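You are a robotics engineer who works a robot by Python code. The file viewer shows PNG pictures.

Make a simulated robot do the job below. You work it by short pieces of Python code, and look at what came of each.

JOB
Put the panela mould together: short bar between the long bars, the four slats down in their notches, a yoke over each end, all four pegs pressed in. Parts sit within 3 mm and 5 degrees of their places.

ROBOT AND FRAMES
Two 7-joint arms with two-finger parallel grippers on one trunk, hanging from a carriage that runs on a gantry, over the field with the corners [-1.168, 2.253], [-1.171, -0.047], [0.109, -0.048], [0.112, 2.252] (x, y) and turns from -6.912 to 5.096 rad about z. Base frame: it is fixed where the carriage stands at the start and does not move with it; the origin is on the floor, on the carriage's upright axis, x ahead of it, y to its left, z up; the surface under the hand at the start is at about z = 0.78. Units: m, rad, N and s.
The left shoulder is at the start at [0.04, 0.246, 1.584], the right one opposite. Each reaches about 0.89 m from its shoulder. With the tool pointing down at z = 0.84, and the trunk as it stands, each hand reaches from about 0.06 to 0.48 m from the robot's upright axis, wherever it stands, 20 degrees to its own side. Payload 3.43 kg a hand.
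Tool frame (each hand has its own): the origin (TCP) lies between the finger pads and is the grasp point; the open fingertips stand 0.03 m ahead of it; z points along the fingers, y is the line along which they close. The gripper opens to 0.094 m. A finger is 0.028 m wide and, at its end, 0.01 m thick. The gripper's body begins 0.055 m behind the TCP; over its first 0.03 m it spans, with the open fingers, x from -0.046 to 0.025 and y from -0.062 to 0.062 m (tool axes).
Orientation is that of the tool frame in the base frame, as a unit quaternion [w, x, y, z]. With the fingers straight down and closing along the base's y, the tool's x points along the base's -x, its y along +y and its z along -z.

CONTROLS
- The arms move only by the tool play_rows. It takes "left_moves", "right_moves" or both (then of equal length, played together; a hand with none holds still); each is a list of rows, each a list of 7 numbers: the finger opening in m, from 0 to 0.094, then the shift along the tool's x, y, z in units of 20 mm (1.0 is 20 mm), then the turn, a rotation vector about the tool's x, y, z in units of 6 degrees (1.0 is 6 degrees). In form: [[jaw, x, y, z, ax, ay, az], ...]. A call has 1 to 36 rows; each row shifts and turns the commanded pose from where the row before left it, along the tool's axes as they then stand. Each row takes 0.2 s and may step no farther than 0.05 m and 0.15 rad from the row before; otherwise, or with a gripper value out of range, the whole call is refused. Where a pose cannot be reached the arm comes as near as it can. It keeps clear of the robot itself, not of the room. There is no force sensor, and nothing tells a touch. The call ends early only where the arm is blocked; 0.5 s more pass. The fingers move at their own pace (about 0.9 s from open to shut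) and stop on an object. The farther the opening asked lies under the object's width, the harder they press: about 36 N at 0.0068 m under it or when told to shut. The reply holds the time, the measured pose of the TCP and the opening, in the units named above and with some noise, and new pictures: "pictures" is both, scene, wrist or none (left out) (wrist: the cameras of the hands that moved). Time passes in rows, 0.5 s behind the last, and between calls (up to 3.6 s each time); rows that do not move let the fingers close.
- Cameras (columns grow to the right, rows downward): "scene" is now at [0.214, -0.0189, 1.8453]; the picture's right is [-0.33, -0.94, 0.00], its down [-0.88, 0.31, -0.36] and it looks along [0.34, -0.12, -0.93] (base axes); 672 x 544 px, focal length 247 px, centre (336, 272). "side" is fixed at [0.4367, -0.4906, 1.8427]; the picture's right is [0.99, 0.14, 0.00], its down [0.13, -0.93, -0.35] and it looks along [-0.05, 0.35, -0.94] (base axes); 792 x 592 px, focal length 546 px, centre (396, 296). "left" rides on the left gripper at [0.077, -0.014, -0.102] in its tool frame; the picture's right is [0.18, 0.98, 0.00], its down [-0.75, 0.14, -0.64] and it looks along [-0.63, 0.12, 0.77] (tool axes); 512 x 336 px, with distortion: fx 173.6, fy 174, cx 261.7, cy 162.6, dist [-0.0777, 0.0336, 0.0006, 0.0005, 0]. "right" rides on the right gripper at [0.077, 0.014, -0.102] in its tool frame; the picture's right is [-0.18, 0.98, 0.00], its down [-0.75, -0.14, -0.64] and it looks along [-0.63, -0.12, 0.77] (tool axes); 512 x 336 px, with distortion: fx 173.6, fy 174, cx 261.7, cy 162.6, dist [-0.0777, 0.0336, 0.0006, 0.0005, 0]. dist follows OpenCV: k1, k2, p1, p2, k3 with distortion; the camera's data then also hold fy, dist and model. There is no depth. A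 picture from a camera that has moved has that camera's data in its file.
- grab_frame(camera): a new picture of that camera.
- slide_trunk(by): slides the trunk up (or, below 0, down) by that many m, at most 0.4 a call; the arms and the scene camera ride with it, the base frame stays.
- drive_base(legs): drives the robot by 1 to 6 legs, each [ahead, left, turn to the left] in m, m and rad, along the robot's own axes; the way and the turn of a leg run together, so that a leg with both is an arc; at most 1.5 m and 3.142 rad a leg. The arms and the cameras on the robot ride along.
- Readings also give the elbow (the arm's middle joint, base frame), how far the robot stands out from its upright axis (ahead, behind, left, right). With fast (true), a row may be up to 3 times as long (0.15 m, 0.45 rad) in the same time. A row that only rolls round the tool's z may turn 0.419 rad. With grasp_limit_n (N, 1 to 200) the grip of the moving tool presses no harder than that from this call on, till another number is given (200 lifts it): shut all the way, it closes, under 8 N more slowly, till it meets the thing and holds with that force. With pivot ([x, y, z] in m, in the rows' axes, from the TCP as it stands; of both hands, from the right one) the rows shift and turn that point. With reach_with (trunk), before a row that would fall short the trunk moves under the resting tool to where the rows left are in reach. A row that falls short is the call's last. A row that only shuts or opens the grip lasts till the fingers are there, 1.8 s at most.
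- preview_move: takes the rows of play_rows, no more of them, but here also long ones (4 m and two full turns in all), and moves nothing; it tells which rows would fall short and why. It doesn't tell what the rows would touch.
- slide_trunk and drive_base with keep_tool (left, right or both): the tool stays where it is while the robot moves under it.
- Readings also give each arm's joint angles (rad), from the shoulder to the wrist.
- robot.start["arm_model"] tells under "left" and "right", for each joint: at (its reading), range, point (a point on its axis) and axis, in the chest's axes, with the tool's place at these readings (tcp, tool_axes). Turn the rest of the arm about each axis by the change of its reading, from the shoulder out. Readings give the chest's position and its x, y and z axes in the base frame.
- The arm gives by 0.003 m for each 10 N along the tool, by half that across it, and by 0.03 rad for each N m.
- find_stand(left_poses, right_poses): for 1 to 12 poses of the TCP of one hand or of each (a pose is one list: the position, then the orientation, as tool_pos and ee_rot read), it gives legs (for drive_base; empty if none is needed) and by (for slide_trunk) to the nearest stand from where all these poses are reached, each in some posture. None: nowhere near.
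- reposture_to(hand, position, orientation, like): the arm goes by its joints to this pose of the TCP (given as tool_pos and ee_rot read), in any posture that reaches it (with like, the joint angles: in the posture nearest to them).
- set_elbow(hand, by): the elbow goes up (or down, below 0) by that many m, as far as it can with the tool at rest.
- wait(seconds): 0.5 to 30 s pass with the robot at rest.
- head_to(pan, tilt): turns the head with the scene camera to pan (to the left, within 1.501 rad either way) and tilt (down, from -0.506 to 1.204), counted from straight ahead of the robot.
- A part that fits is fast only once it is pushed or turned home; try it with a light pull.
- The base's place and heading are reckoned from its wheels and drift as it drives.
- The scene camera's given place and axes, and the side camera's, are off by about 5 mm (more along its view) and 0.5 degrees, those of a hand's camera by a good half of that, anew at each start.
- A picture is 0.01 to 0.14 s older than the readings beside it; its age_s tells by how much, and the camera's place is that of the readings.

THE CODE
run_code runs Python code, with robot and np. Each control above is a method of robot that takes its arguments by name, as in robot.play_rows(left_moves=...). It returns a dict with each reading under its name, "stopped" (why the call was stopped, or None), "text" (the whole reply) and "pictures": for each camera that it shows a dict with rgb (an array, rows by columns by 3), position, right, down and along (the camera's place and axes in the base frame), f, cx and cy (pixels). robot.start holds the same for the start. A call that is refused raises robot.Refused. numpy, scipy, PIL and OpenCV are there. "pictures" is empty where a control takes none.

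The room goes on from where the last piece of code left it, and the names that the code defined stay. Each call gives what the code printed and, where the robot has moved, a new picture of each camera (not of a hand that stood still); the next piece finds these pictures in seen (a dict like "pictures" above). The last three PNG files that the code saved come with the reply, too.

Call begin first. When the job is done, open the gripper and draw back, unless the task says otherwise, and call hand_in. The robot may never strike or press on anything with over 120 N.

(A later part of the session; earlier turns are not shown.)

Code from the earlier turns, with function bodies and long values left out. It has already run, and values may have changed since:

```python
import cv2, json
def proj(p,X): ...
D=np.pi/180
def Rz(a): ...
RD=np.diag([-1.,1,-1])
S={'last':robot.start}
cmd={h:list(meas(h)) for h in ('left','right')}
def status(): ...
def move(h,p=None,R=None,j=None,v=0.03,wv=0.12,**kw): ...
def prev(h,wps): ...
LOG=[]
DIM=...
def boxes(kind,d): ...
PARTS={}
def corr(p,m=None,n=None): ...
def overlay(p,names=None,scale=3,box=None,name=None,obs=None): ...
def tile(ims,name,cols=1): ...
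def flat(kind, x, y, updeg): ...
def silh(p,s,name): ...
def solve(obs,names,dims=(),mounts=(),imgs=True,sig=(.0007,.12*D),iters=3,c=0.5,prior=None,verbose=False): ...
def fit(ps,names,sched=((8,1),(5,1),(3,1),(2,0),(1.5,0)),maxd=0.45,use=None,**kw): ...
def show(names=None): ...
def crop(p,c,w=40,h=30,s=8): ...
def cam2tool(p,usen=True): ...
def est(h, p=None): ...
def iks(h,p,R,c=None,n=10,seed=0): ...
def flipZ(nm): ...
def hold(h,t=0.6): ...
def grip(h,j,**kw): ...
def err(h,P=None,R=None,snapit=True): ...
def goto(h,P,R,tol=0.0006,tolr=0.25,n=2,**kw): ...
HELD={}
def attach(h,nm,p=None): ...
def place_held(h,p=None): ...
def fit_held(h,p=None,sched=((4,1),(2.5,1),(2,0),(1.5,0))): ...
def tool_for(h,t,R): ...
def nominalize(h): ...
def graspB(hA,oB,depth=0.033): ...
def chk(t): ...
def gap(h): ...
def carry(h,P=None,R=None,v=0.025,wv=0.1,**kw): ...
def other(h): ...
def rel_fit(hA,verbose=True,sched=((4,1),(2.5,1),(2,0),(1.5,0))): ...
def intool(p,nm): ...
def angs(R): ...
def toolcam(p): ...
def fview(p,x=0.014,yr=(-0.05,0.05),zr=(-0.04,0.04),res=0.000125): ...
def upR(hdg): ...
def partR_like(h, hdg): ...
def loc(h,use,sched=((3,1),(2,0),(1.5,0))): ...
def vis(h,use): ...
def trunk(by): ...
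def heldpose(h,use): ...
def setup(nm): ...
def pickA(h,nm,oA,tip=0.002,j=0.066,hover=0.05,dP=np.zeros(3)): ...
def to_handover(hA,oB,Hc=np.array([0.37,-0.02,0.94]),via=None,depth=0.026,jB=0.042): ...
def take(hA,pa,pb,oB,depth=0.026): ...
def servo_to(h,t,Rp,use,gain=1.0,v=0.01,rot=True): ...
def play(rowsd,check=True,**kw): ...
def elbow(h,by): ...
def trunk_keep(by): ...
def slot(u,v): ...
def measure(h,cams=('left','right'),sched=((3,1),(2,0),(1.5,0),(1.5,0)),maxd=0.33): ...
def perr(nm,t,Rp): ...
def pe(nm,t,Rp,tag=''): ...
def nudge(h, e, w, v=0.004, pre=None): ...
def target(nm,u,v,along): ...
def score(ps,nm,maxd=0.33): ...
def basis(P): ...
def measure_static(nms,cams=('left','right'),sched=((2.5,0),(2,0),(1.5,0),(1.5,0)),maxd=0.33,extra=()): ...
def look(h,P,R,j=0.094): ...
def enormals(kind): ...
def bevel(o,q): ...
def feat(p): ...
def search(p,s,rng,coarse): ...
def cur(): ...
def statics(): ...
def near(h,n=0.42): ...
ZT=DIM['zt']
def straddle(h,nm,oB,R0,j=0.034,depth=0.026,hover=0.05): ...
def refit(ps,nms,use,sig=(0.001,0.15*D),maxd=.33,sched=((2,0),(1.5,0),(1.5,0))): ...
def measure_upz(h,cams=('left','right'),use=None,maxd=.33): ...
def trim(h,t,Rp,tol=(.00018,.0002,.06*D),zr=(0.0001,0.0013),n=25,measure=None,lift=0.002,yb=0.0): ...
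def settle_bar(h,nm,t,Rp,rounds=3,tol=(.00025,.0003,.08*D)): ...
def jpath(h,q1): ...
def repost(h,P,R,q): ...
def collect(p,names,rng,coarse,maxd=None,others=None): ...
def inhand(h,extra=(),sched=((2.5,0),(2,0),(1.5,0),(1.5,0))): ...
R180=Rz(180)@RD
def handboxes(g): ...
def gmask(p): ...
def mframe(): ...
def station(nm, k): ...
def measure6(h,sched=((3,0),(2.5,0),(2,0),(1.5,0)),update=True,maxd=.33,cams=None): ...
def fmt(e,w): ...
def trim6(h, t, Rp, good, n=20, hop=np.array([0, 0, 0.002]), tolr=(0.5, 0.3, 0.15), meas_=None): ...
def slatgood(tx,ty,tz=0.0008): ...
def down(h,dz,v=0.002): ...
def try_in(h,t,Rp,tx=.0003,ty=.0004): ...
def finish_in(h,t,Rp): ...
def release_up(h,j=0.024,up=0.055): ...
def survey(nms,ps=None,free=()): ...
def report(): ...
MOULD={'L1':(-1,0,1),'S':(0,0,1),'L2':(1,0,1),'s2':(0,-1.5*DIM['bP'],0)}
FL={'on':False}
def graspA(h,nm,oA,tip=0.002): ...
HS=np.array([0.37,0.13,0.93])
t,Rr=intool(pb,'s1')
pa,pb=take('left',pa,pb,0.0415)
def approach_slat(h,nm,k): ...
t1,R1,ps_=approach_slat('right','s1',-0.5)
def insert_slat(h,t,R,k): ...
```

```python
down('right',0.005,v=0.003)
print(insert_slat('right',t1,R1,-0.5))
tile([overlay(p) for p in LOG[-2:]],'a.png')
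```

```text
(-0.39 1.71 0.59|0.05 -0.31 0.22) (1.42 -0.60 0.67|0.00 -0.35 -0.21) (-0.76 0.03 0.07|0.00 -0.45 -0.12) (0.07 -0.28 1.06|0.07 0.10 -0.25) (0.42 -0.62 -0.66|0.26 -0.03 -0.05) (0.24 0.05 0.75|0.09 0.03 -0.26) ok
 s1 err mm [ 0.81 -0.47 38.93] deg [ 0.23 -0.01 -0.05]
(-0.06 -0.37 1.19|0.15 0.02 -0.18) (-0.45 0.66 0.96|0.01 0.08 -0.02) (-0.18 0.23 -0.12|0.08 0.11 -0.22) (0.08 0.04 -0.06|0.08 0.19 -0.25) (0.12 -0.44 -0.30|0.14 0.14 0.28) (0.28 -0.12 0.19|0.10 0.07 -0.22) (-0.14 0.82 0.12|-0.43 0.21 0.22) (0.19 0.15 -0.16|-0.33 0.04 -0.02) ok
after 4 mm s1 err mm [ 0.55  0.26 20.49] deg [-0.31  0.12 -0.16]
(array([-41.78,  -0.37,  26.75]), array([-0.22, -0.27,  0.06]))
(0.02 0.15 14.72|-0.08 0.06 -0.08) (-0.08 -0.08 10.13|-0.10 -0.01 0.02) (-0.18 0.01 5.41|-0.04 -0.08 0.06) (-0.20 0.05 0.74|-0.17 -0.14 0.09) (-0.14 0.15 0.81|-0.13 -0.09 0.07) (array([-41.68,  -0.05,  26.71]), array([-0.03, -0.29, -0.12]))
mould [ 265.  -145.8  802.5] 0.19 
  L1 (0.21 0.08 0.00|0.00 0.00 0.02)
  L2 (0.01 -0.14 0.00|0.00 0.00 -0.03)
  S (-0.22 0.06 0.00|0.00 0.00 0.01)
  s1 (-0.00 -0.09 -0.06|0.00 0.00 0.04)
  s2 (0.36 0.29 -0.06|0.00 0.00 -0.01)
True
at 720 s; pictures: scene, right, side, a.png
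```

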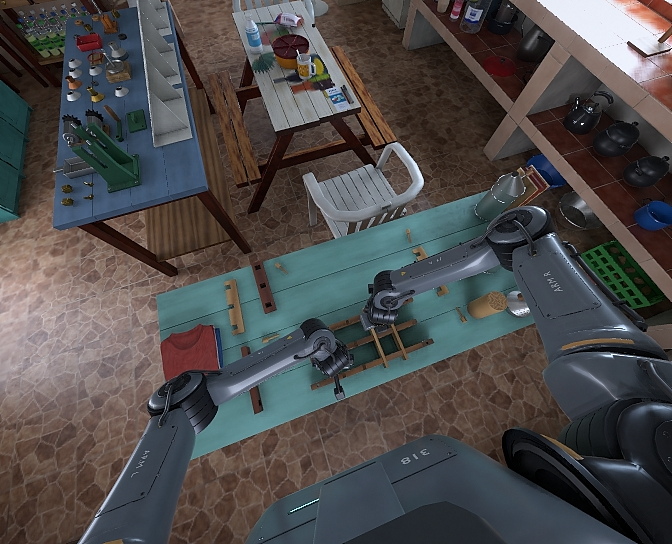

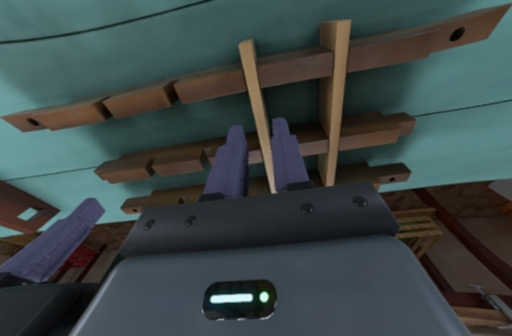

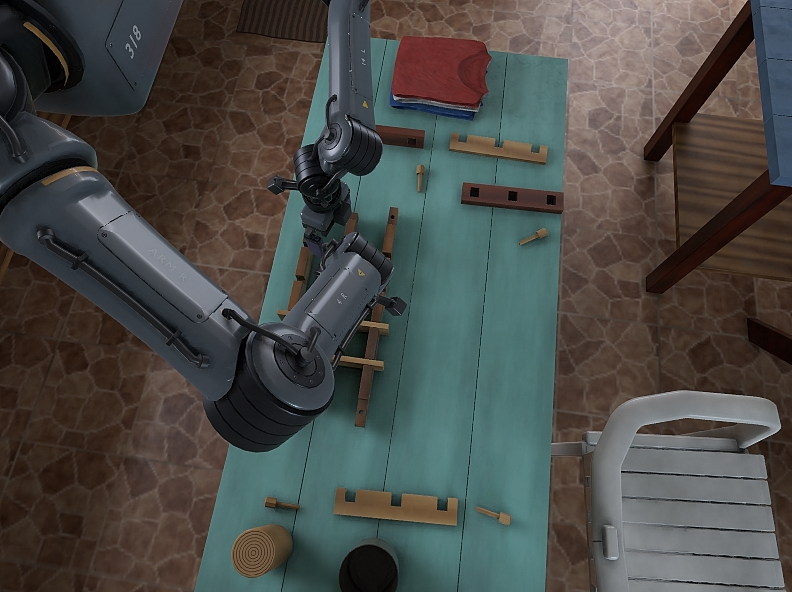

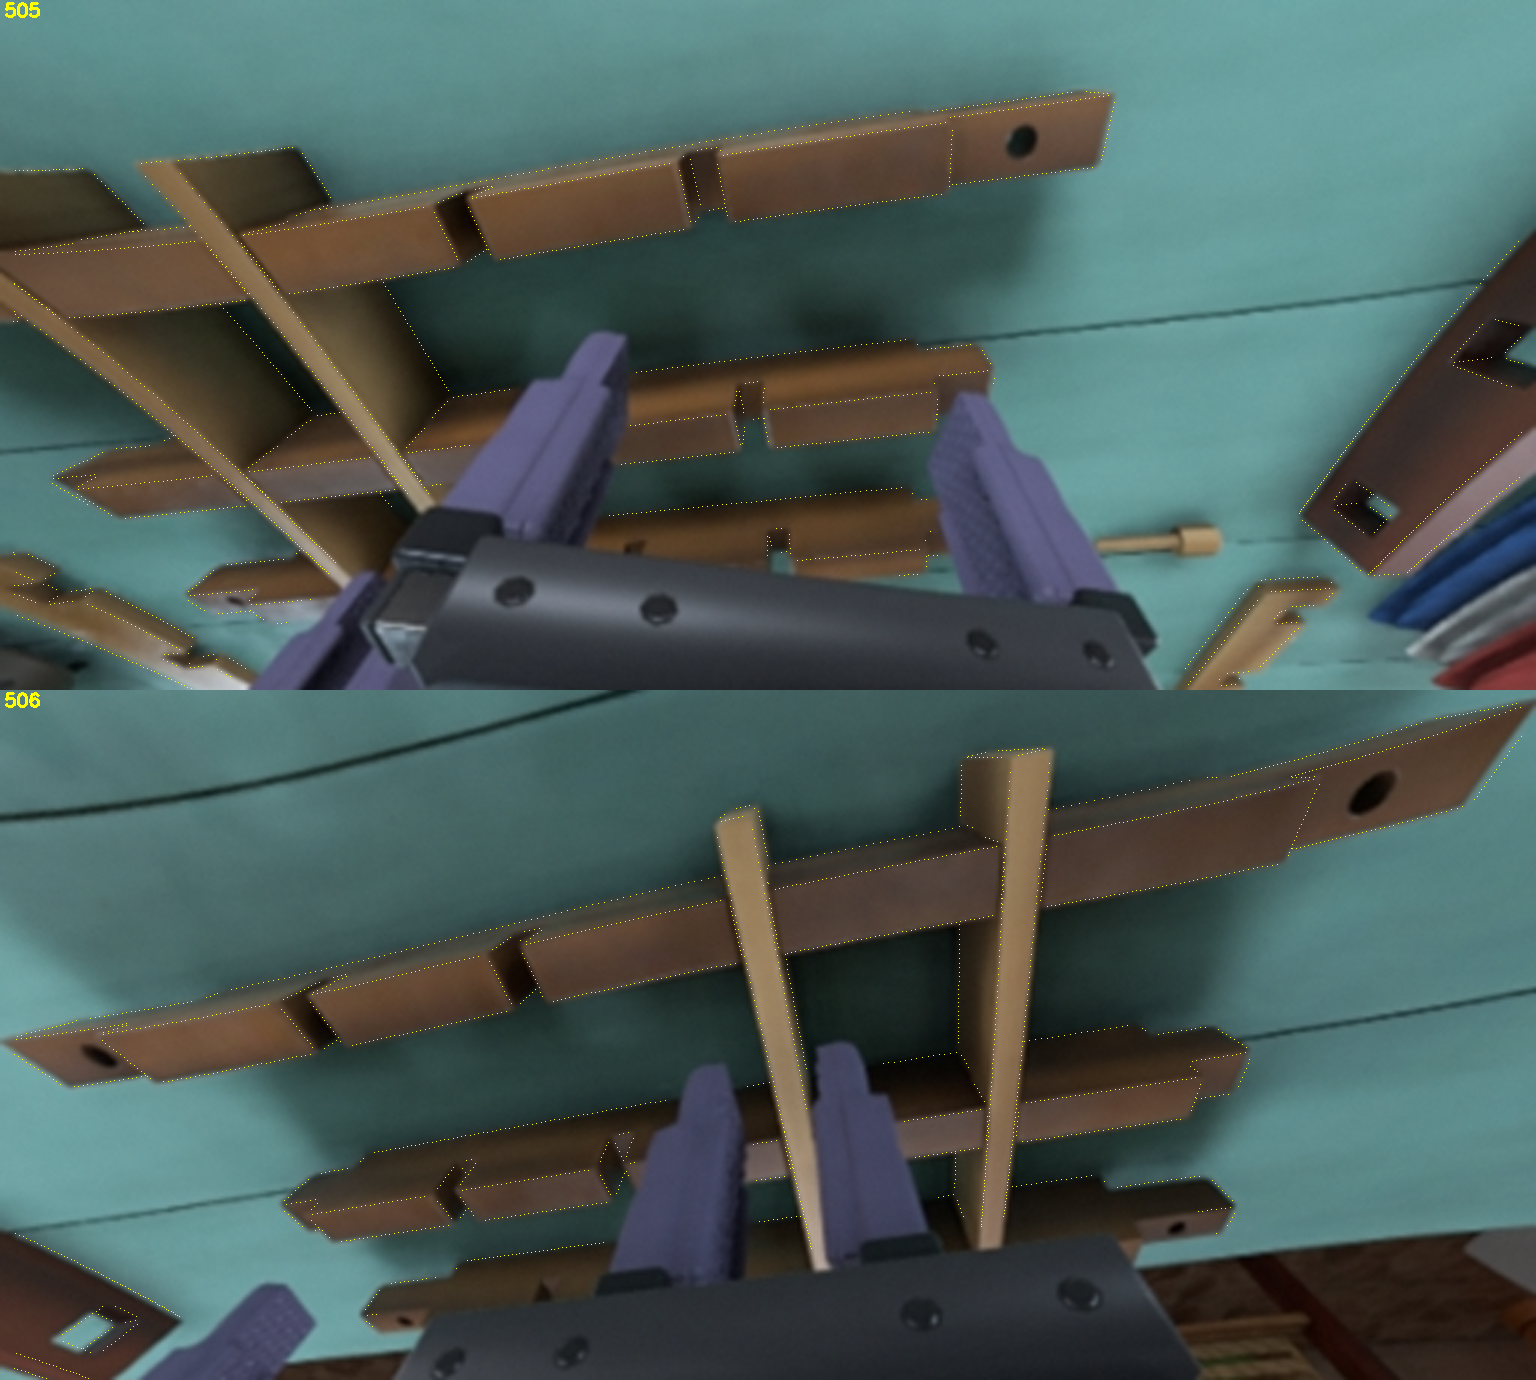

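```python
move('right',[0.38,-0.22,0.96],R180,j=0.036)
move('left',[0.33,0.10,0.92],Rz(-90)@RD,j=0.066); move('left',[0.48,0.25,0.91],Rz(-175)@RD)
FL['on']=True; print(graspA('left','s3',-0.0415))
p,old=pickA('left','s3',-0.0415,tip=0.0008,hover=0.06); status()
overlay(p,name='a.png');
```

```text
(array([0.5164, 0.2835, 0.8121]), array([[ 0.9993, -0.0365,  0.    ],
       [-0.0365, -0.9993,  0.    ],
       [ 0.    ,  0.    , -1.    ]]))
s3 flat t [557.9 282.1 784.8] X hdg -2.09 Xz 0.00 Yz 90.00 Zz 0.00
n [-0.3 -0.5 -1.7] [-0.07  0.24 -0.1 ]
at +5mm: err [-1.3 -0.1 -1.4] [-0.38  0.08  0.2 ]
down: err [0.7 0.8 0. ] [ 0.08 -0.07  0.2 ]
gap 0.0438
in tool [41.3 -0.  25.2] [ 0.11 -0.05  0.59]
held s3 (226, np.float64(0.1059110027333326)) t [40.9  0.1 26.1] change [-0.4  0.1  0.9] rot change [-0.34 -0.02 -0.09]
left p [0.5158 0.2858 0.8214] dp mm [-2.1  1.8 -1. ] dR deg [-0.19 -0.17  0.41] gap 0.0438 q [ 1.073  0.319 -2.183  0.723 -0.695  0.168 -0.962]
right p [ 0.3824 -0.219   0.96  ] dp mm [2.4 1.  0. ] dR deg [0.11 0.   0.  ] gap 0.0362 q [ 1.351  0.686 -2.11   1.794 -0.934 -0.305 -0.517]
chest [0.0008, 0.0002, 1.4697] base [-0.0006, 0.0014, -0.002] t 735.2 stopped None
at 735 s; pictures: scene, right, left, side, a.png
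```

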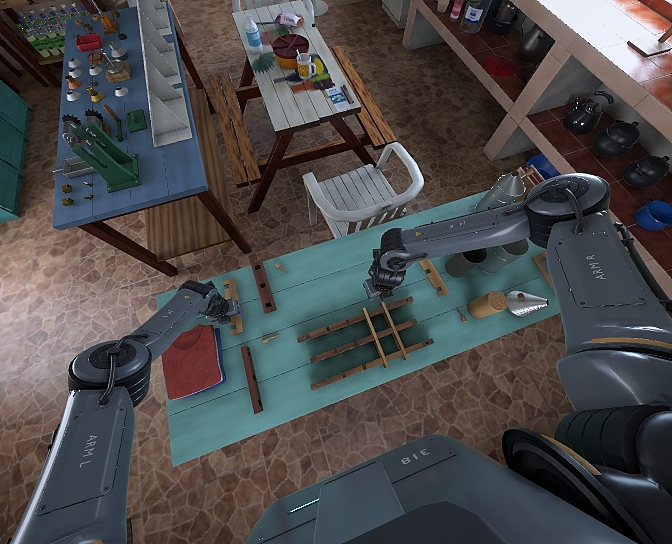

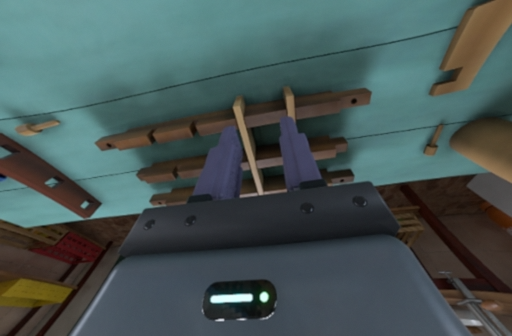

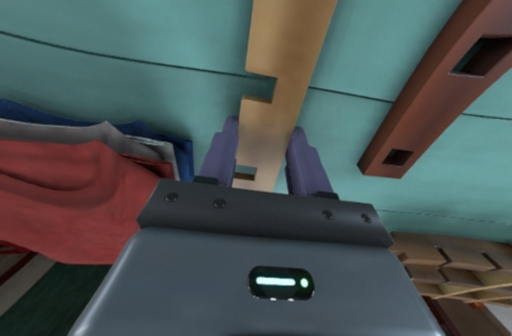

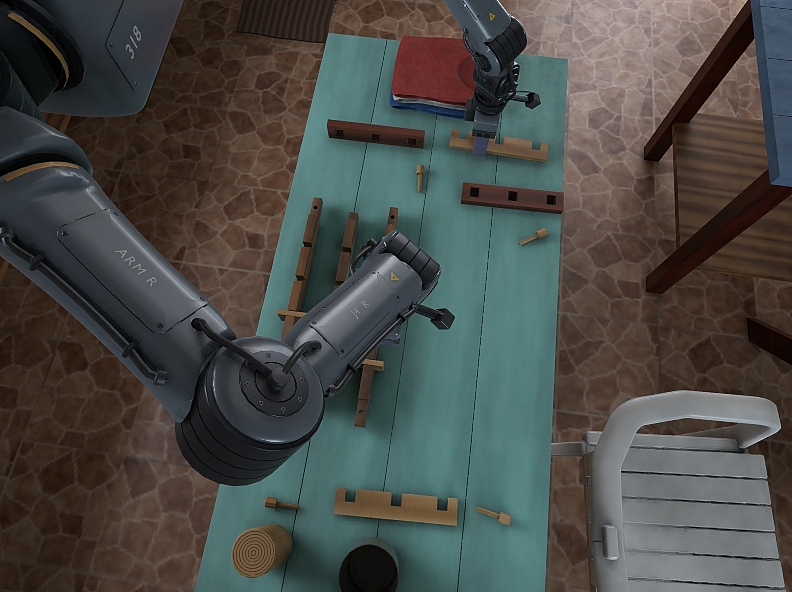

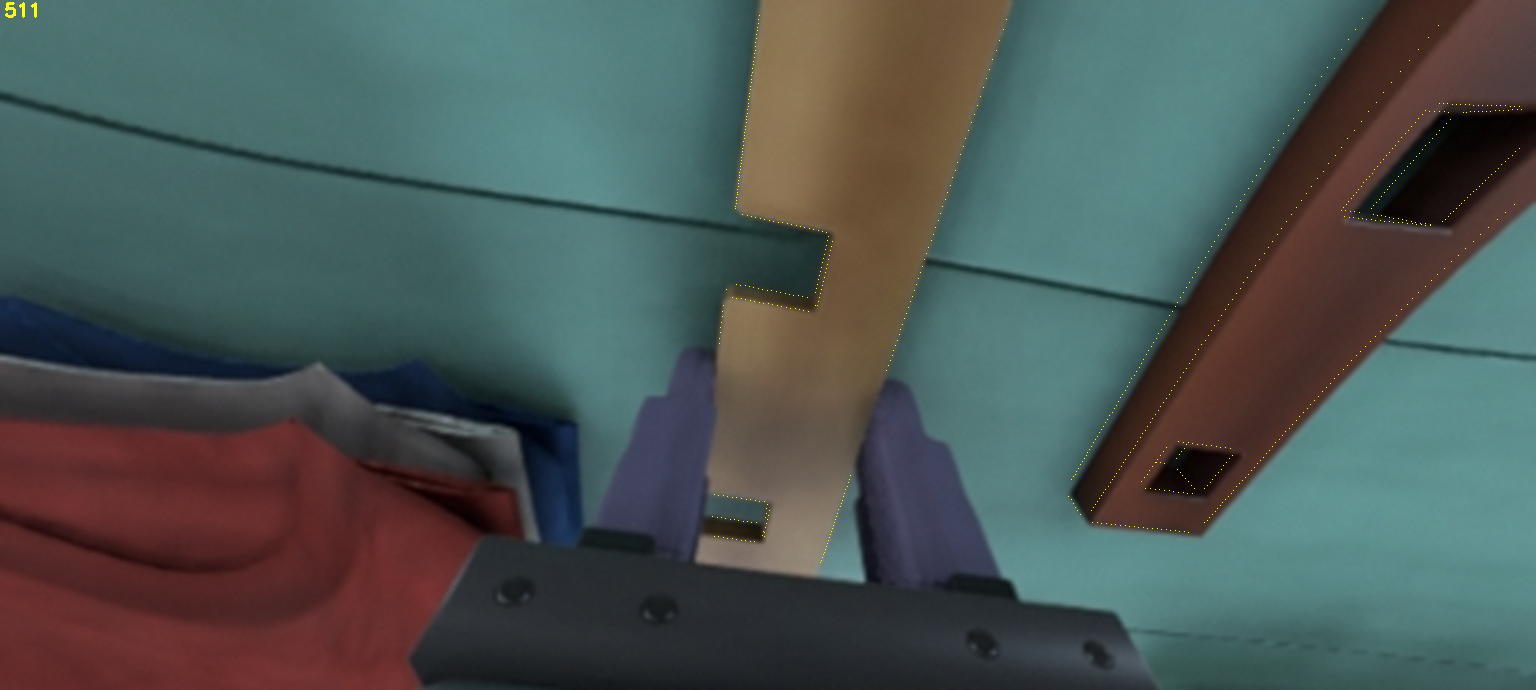

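```python
carry('left',cmd['left'][0]+[0,0.0,0.04],v=0.012); carry('left',cmd['left'][0]+[-0.02,-0.02,0.05],v=0.015)
pa,pb=to_handover('left',0.0415,Hc=HS,jB=0.036)
t,Rr=intool(pb,'s3'); assert np.abs(angs(Rr)).max()<2.5 and abs(t[1])<0.004
pa,pb=take('left',pa,pb,0.0415)
move('left',[0.33,0.25,0.98],Rz(-120)@RD,j=0.094)
carry('right',[0.40,-0.02,0.93],R180)
t3,R3,ps_=approach_slat('right','s3',0.5)
tile([overlay(p) for p in ps_],'a.png')
```

```text
two-view (337, np.float64(0.1479080849051984)) n [0.1 0.1 0.3] [-0.1 -0.1 -0.3]
left [40.7  0.2 26.7] [-0.57 -0.44  0.39]
right [-47.1   0.2  83. ] [-0.84  0.09  0.5 ]
B before [-39.5  -1.2  29. ] [-0.33  0.33 -0.49]
gaps A,B 0.0438 0.0091
B closed [-41.4   0.3  27.3] [-0.23  0.65 -0.25]
 s3 err mm [ 1.04 -0.36 53.02] deg [-0.66 -0.33 -0.08]
(2930, np.float64(0.2267997954797591)) (array([-41.45,   0.26,  28.02]), array([-0.56,  1.21, -0.17]))
at 762 s; pictures: scene, right, left, side, a.png
```

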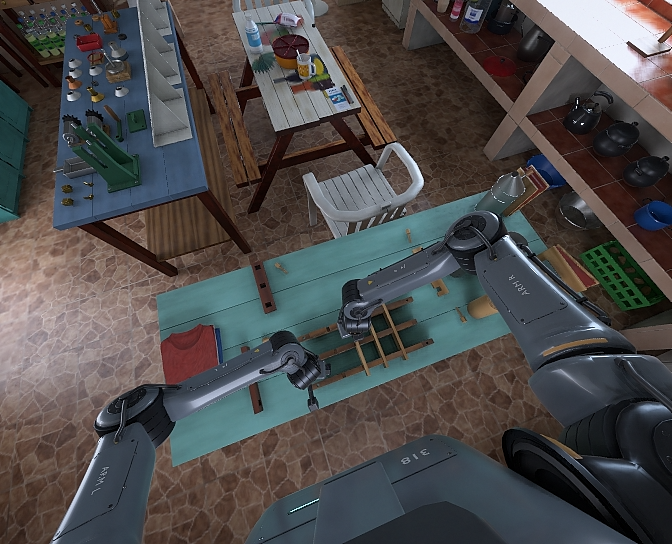

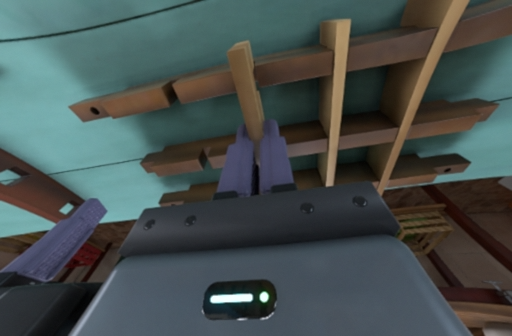

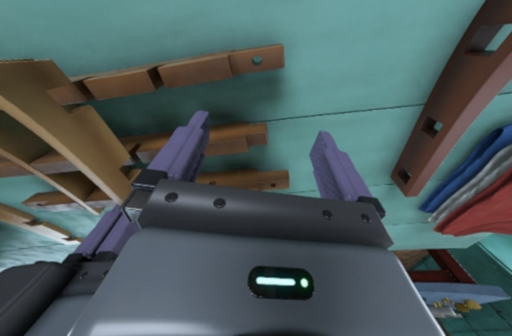

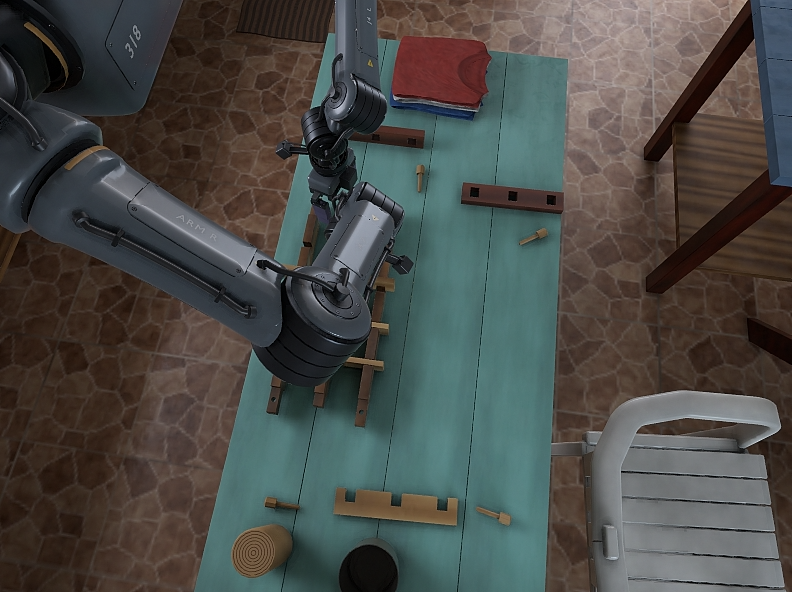

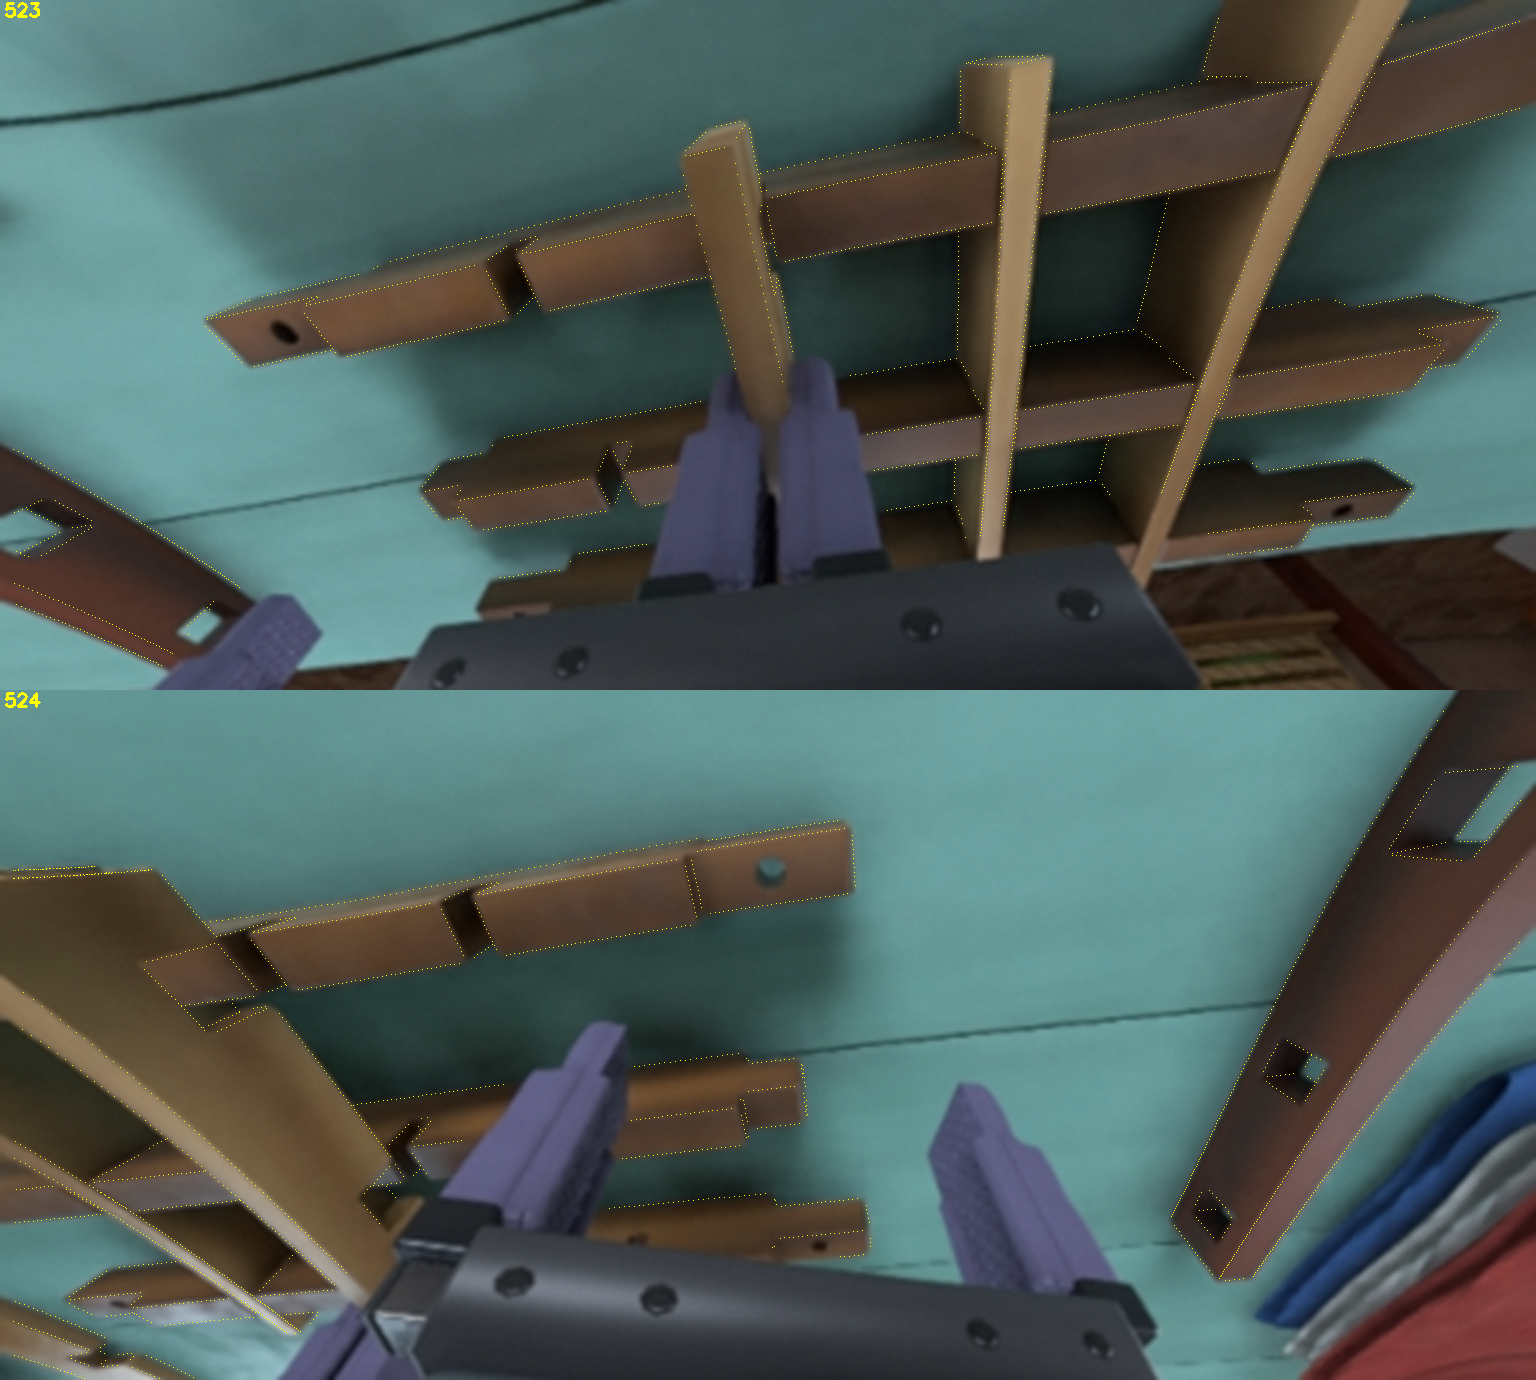

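```python
import copy
def peek(ps,nms):
    keep={k:copy.deepcopy(PARTS[k]) for k in nms}; ns=[p['n'].copy() for p in ps]
    refit(ps,nms,statics(),sig=(.0007,.12*D)); report(); PARTS.update(keep)
    for p,n in zip(ps,ns): p['n']=n
peek(ps_,list(MOULD))
down('right',0.0045,v=0.003)
print(insert_slat('right',t3,R3,0.5))
tile([overlay(p) for p in LOG[-2:]],'a.png')
```

```text
mould [ 265.3 -145.8  802.5] 0.16 
  L1 (0.25 0.71 0.00|0.00 0.00 0.03)
  L2 (-0.31 -0.67 0.00|0.00 0.00 -0.08)
  S (0.05 -0.04 0.00|0.00 0.00 0.05)
  s1 (-0.09 -0.16 -0.06|0.00 0.00 -0.18)
  s2 (0.35 0.23 -0.06|0.00 0.00 -0.12)
(0.97 0.70 1.49|-0.75 -0.20 -0.28) (0.49 -0.58 0.37|-0.30 -0.44 0.18) (0.34 -0.95 0.23|-0.02 -0.19 0.40) (-0.14 -0.05 -1.29|0.04 -0.18 -0.39) (-0.32 0.14 -0.72|0.05 -0.21 0.10) ok
 s3 err mm [-0.02  0.16 39.65] deg [-0.01 -0.18  0.04]
(-0.30 0.63 1.54|-0.07 -0.12 -0.08) (0.08 0.68 -0.44|-0.03 -0.09 -0.08) (0.36 -0.33 -0.21|-0.03 -0.12 -0.07) (-0.56 0.03 -0.60|-0.02 -0.16 -0.04) (-0.07 -0.15 0.63|-0.04 -0.16 -0.09) ok
after 4 mm s3 err mm [ 0.03 -0.01 19.68] deg [ 0.01 -0.1  -0.1 ]
(array([-41.33,  -0.  ,  28.28]), array([-0.65,  0.96, -0.05]))
(-0.18 -0.08 14.61|0.13 -0.21 -0.09) (-0.21 0.39 9.81|0.16 -0.36 0.01) (-0.17 -0.09 4.77|0.14 -0.21 -0.00) (-0.20 -0.01 0.72|0.15 -0.22 0.04) (-0.12 0.00 0.70|0.11 -0.23 0.05) (array([-41.46,   0.31,  28.4 ]), array([-0.47,  1.  , -0.22]))
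mould [ 265.  -145.8  802.5] 0.19 
  L1 (0.21 0.08 0.00|0.00 0.00 0.02)
  L2 (0.01 -0.14 0.00|0.00 0.00 -0.03)
  S (-0.22 0.06 0.00|0.00 0.00 0.01)
  s1 (-0.00 -0.09 -0.06|0.00 0.00 0.04)
  s2 (0.36 0.29 -0.06|0.00 0.00 -0.01)
  s3 (0.10 0.35 -0.06|0.00 0.00 -0.06)
True
at 789 s; pictures: scene, right, side, a.png
```

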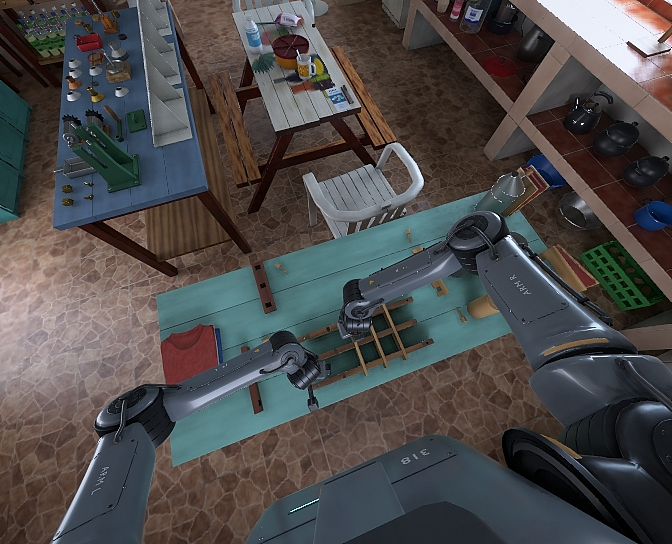

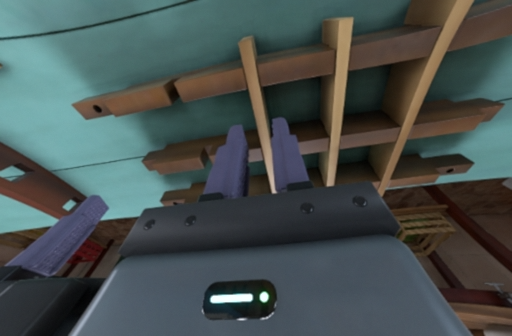

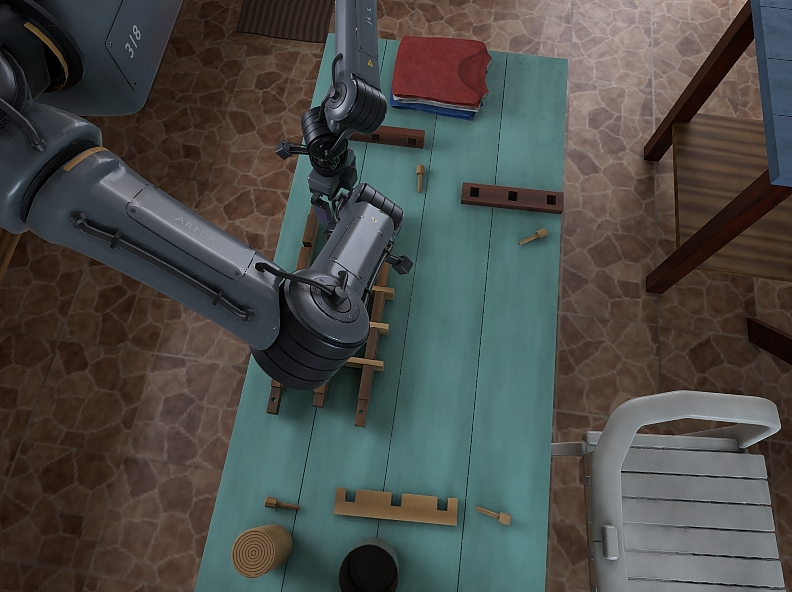

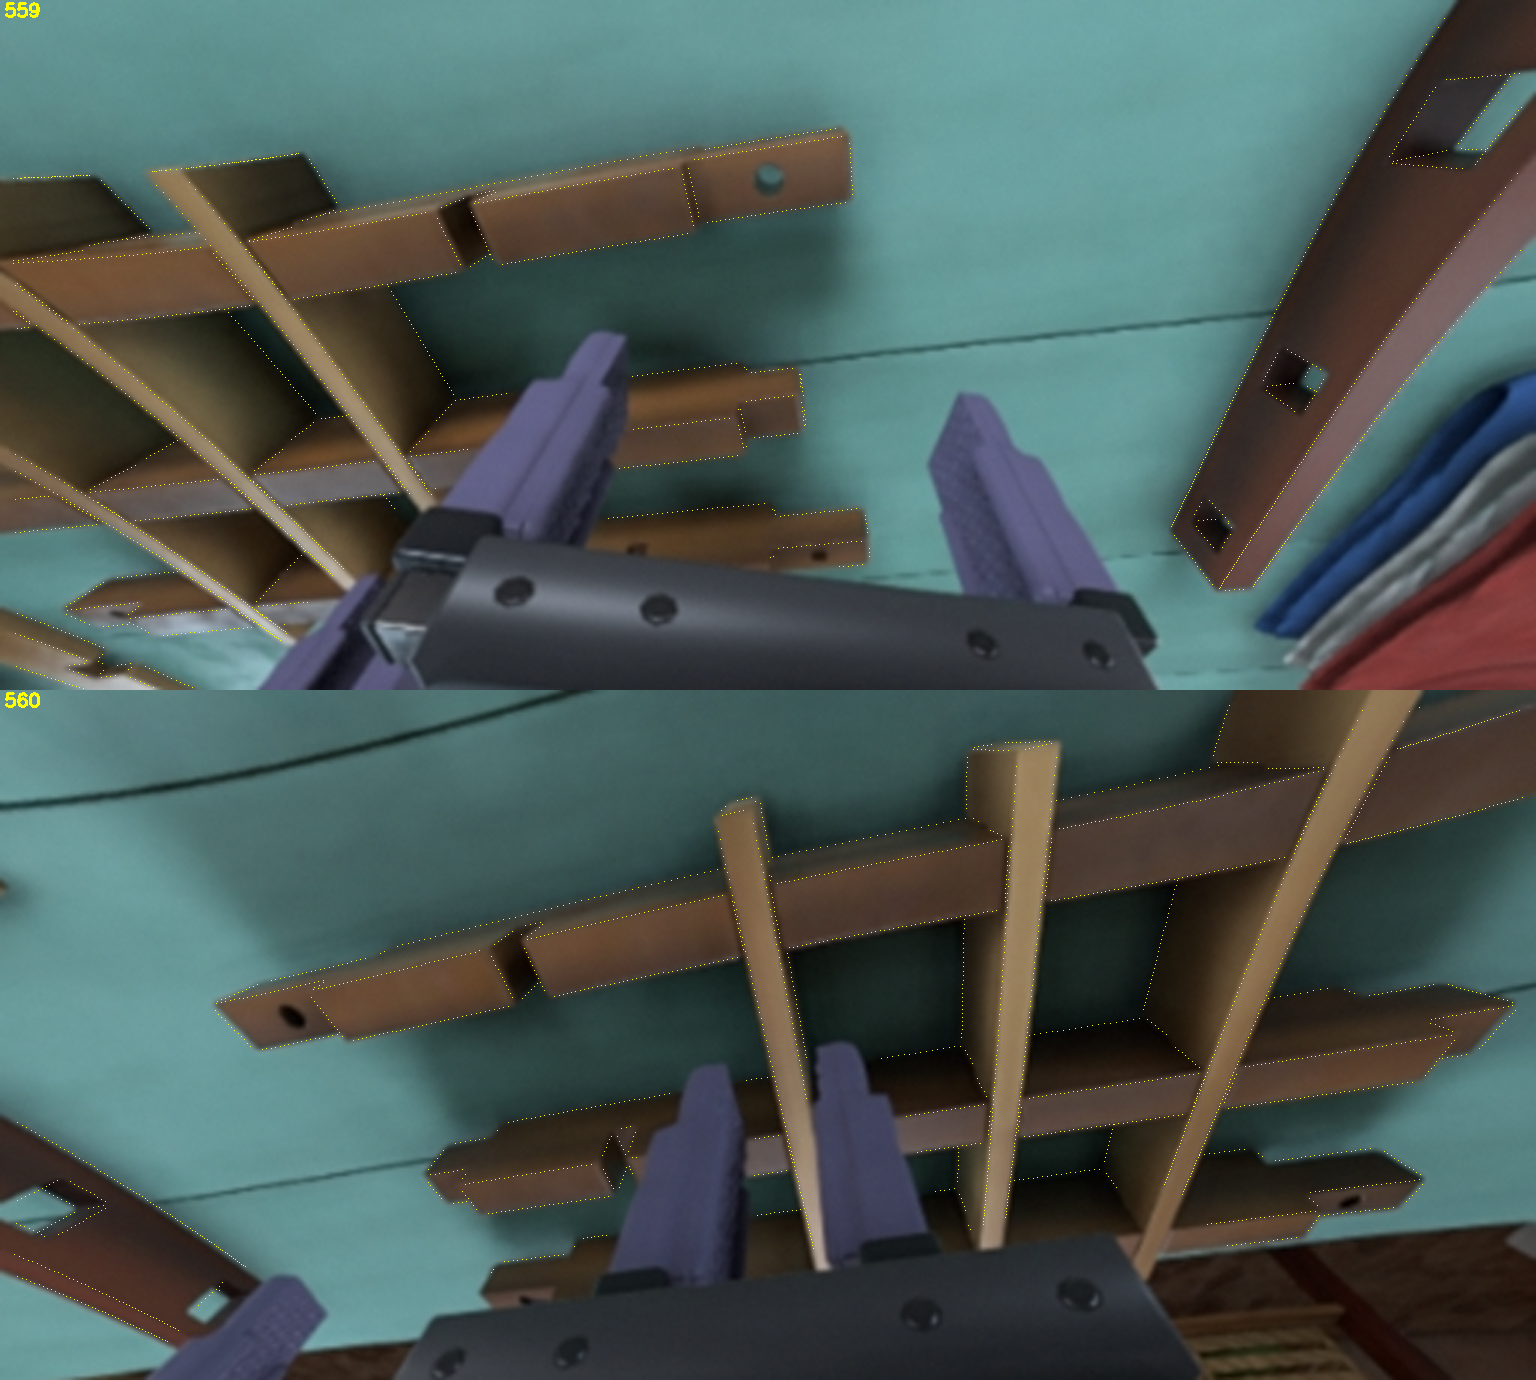

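```python
move('left',[0.33,0.20,0.97],Rz(-120)@RD,j=0.036)
move('right',[0.36,-0.25,0.95],Rz(100)@RD,j=0.066)
VC=[look('right',[0.36,-0.40,0.97],Rz(10)@RD,j=0.066),look('right',[0.47,-0.42,0.92],Rz(10)@RD,j=0.066),look('right',[0.27,-0.42,0.92],Rz(10)@RD,j=0.066)]
fit(VC,['s4'],use=statics(),sched=((3,1),(2,0),(1.5,0))); show(['s4'])
def drawcyl(im,p,c,r,z0,z1,scale,col=(255,0,0)):
    q=corr(p); a=np.linspace(0,2*np.pi,90)
    for z in (z0,z1):
        for u in proj(q,np.c_[c[0]+r*np.cos(a),c[1]+r*np.sin(a),np.full(90,z)]):
            if abs(u).max()<2000: cv2.circle(im,(int((u[0]+.5)*scale),int((u[1]+.5)*scale)),1,col,-1)
    return im
ims=[]
for p in VC:
    im=cv2.resize(p['rgb'][:300,:256],None,fx=2,fy=2,interpolation=cv2.INTER_CUBIC)
    drawcyl(im,p,(0.408,-0.603),0.038,ZT,0.93,2); drawcyl(im,p,(0.228,-0.600),0.034,ZT,0.905,2,(255,255,0)); ims.append(im)
tile(ims,'a.png',3); status(); print(S['last']['right_elbow'])
```

```text
s4 flat t [ 435.1 -503.5  784.8] X hdg 2.80 Xz 0.00 Yz 90.00 Zz 0.00
left p [0.3288 0.2022 0.9701] dp mm [-1.2  2.2  0.1] dR deg [-0.31  0.08  0.51] gap 0.0362 q [ 1.192  0.757 -1.93   1.948 -1.065 -0.471  0.6  ]
right p [ 0.272  -0.4185  0.9184] dp mm [ 2.   1.5 -1.6] dR deg [0.1  0.12 0.1 ] gap 0.0656 q [ 0.838  1.297 -1.749  1.838 -0.731 -0.384  1.78 ]
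chest [0.0003, 0.0014, 1.4729] base [-0.0006, 0.0014, -0.002] t 803.5 stopped None
[0.1249, -0.5653, 1.3873]
at 804 s; pictures: scene, right, left, side, a.png
```

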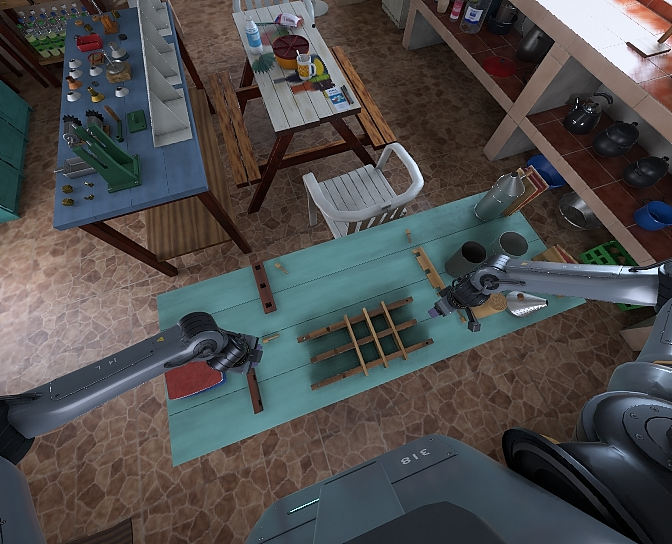

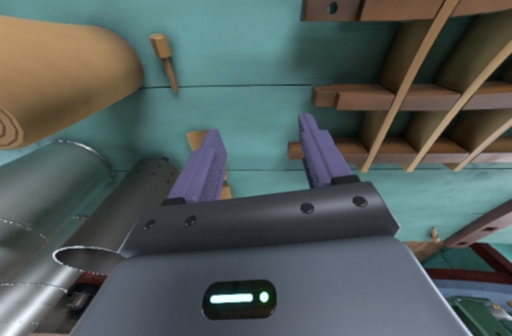

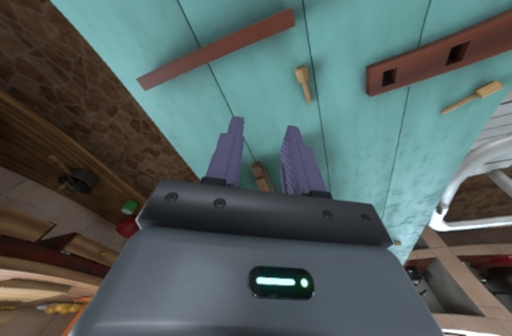

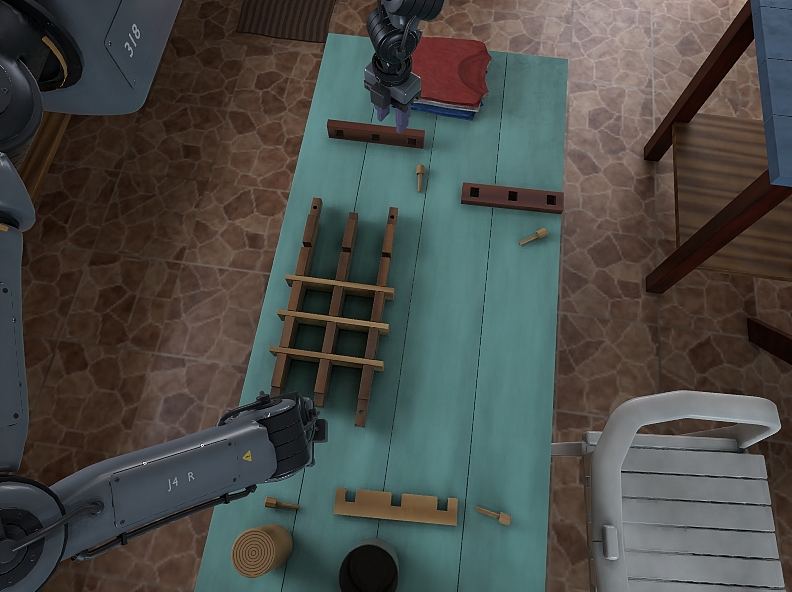

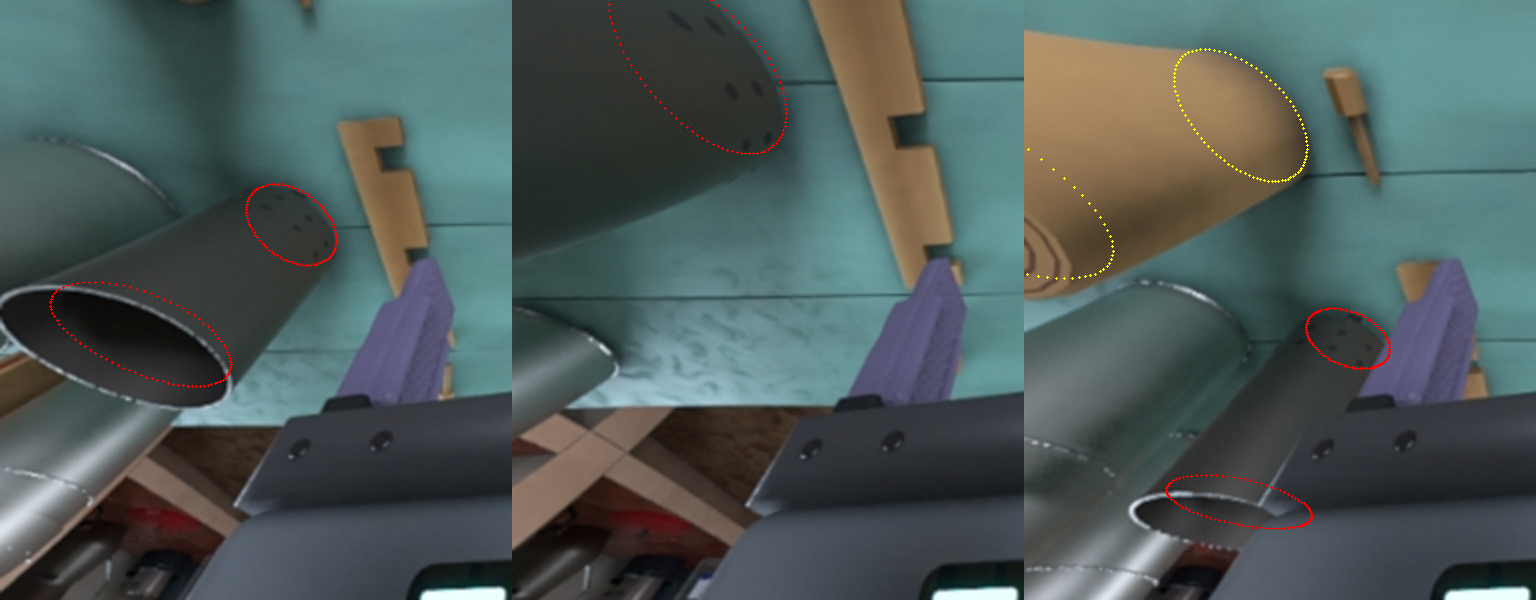

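```python
import inspect
status()
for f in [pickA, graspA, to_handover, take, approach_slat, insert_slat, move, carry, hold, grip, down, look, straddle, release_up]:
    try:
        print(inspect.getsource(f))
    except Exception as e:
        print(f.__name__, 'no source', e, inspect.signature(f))
```

```text
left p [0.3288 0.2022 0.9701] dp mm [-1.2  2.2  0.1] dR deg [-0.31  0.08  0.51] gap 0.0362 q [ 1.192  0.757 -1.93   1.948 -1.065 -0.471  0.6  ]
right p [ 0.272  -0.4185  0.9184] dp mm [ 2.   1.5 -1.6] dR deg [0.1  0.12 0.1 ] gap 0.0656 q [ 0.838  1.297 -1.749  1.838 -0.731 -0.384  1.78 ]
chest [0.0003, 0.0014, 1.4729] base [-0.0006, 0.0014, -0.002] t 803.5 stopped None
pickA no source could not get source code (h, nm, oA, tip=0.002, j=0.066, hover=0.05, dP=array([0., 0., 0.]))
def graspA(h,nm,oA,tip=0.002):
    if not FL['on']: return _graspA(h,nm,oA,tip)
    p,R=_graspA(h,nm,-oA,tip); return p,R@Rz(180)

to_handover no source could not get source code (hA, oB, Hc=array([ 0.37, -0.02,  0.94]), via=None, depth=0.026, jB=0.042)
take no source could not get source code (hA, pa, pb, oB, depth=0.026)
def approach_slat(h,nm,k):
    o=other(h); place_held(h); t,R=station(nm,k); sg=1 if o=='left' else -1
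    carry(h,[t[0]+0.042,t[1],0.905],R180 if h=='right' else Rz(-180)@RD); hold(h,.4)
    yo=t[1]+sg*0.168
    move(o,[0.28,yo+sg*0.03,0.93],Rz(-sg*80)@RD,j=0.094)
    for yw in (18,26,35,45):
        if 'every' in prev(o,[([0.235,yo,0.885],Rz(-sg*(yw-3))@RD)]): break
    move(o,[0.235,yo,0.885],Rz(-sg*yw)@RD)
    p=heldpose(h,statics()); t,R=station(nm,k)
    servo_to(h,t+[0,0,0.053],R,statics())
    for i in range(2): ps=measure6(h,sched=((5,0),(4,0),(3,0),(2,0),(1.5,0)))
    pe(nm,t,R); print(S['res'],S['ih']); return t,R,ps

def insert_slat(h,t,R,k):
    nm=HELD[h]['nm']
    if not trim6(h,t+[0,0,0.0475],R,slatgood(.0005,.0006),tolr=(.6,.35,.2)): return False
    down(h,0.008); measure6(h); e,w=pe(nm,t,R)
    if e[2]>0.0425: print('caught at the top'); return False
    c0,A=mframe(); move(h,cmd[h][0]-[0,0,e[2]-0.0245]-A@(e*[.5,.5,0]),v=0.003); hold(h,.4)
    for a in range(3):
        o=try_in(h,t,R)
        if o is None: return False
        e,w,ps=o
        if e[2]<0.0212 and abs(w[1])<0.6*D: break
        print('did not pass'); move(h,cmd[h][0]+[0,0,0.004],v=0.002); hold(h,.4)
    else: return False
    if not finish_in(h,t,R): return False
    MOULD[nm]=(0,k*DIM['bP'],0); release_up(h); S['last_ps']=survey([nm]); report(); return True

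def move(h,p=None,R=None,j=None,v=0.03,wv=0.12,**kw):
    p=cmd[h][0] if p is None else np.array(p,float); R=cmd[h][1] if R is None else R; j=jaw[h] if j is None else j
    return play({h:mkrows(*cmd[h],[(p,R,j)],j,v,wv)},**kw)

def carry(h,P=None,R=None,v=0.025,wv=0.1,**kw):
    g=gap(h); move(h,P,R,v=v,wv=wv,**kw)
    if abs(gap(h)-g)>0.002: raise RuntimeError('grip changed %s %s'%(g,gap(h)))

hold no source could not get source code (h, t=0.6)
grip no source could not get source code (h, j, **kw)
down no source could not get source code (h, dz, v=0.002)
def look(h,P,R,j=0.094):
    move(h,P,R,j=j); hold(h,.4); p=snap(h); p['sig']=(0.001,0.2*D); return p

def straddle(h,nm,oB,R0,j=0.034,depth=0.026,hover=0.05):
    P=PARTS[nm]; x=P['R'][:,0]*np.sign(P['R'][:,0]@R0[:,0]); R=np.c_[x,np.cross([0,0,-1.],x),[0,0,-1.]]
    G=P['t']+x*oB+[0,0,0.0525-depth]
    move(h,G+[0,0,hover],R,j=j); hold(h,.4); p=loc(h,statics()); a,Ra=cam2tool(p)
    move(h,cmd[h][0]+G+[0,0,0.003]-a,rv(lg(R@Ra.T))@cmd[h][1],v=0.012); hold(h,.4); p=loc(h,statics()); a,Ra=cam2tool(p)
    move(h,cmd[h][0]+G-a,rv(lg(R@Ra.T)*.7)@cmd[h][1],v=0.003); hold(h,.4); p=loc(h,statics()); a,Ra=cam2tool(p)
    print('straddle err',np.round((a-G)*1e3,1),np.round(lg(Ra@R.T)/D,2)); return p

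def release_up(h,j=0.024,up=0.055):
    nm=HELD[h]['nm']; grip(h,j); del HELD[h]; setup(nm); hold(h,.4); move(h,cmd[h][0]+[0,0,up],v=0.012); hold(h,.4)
at 804 s; pictures: none, as the robot has not moved
```

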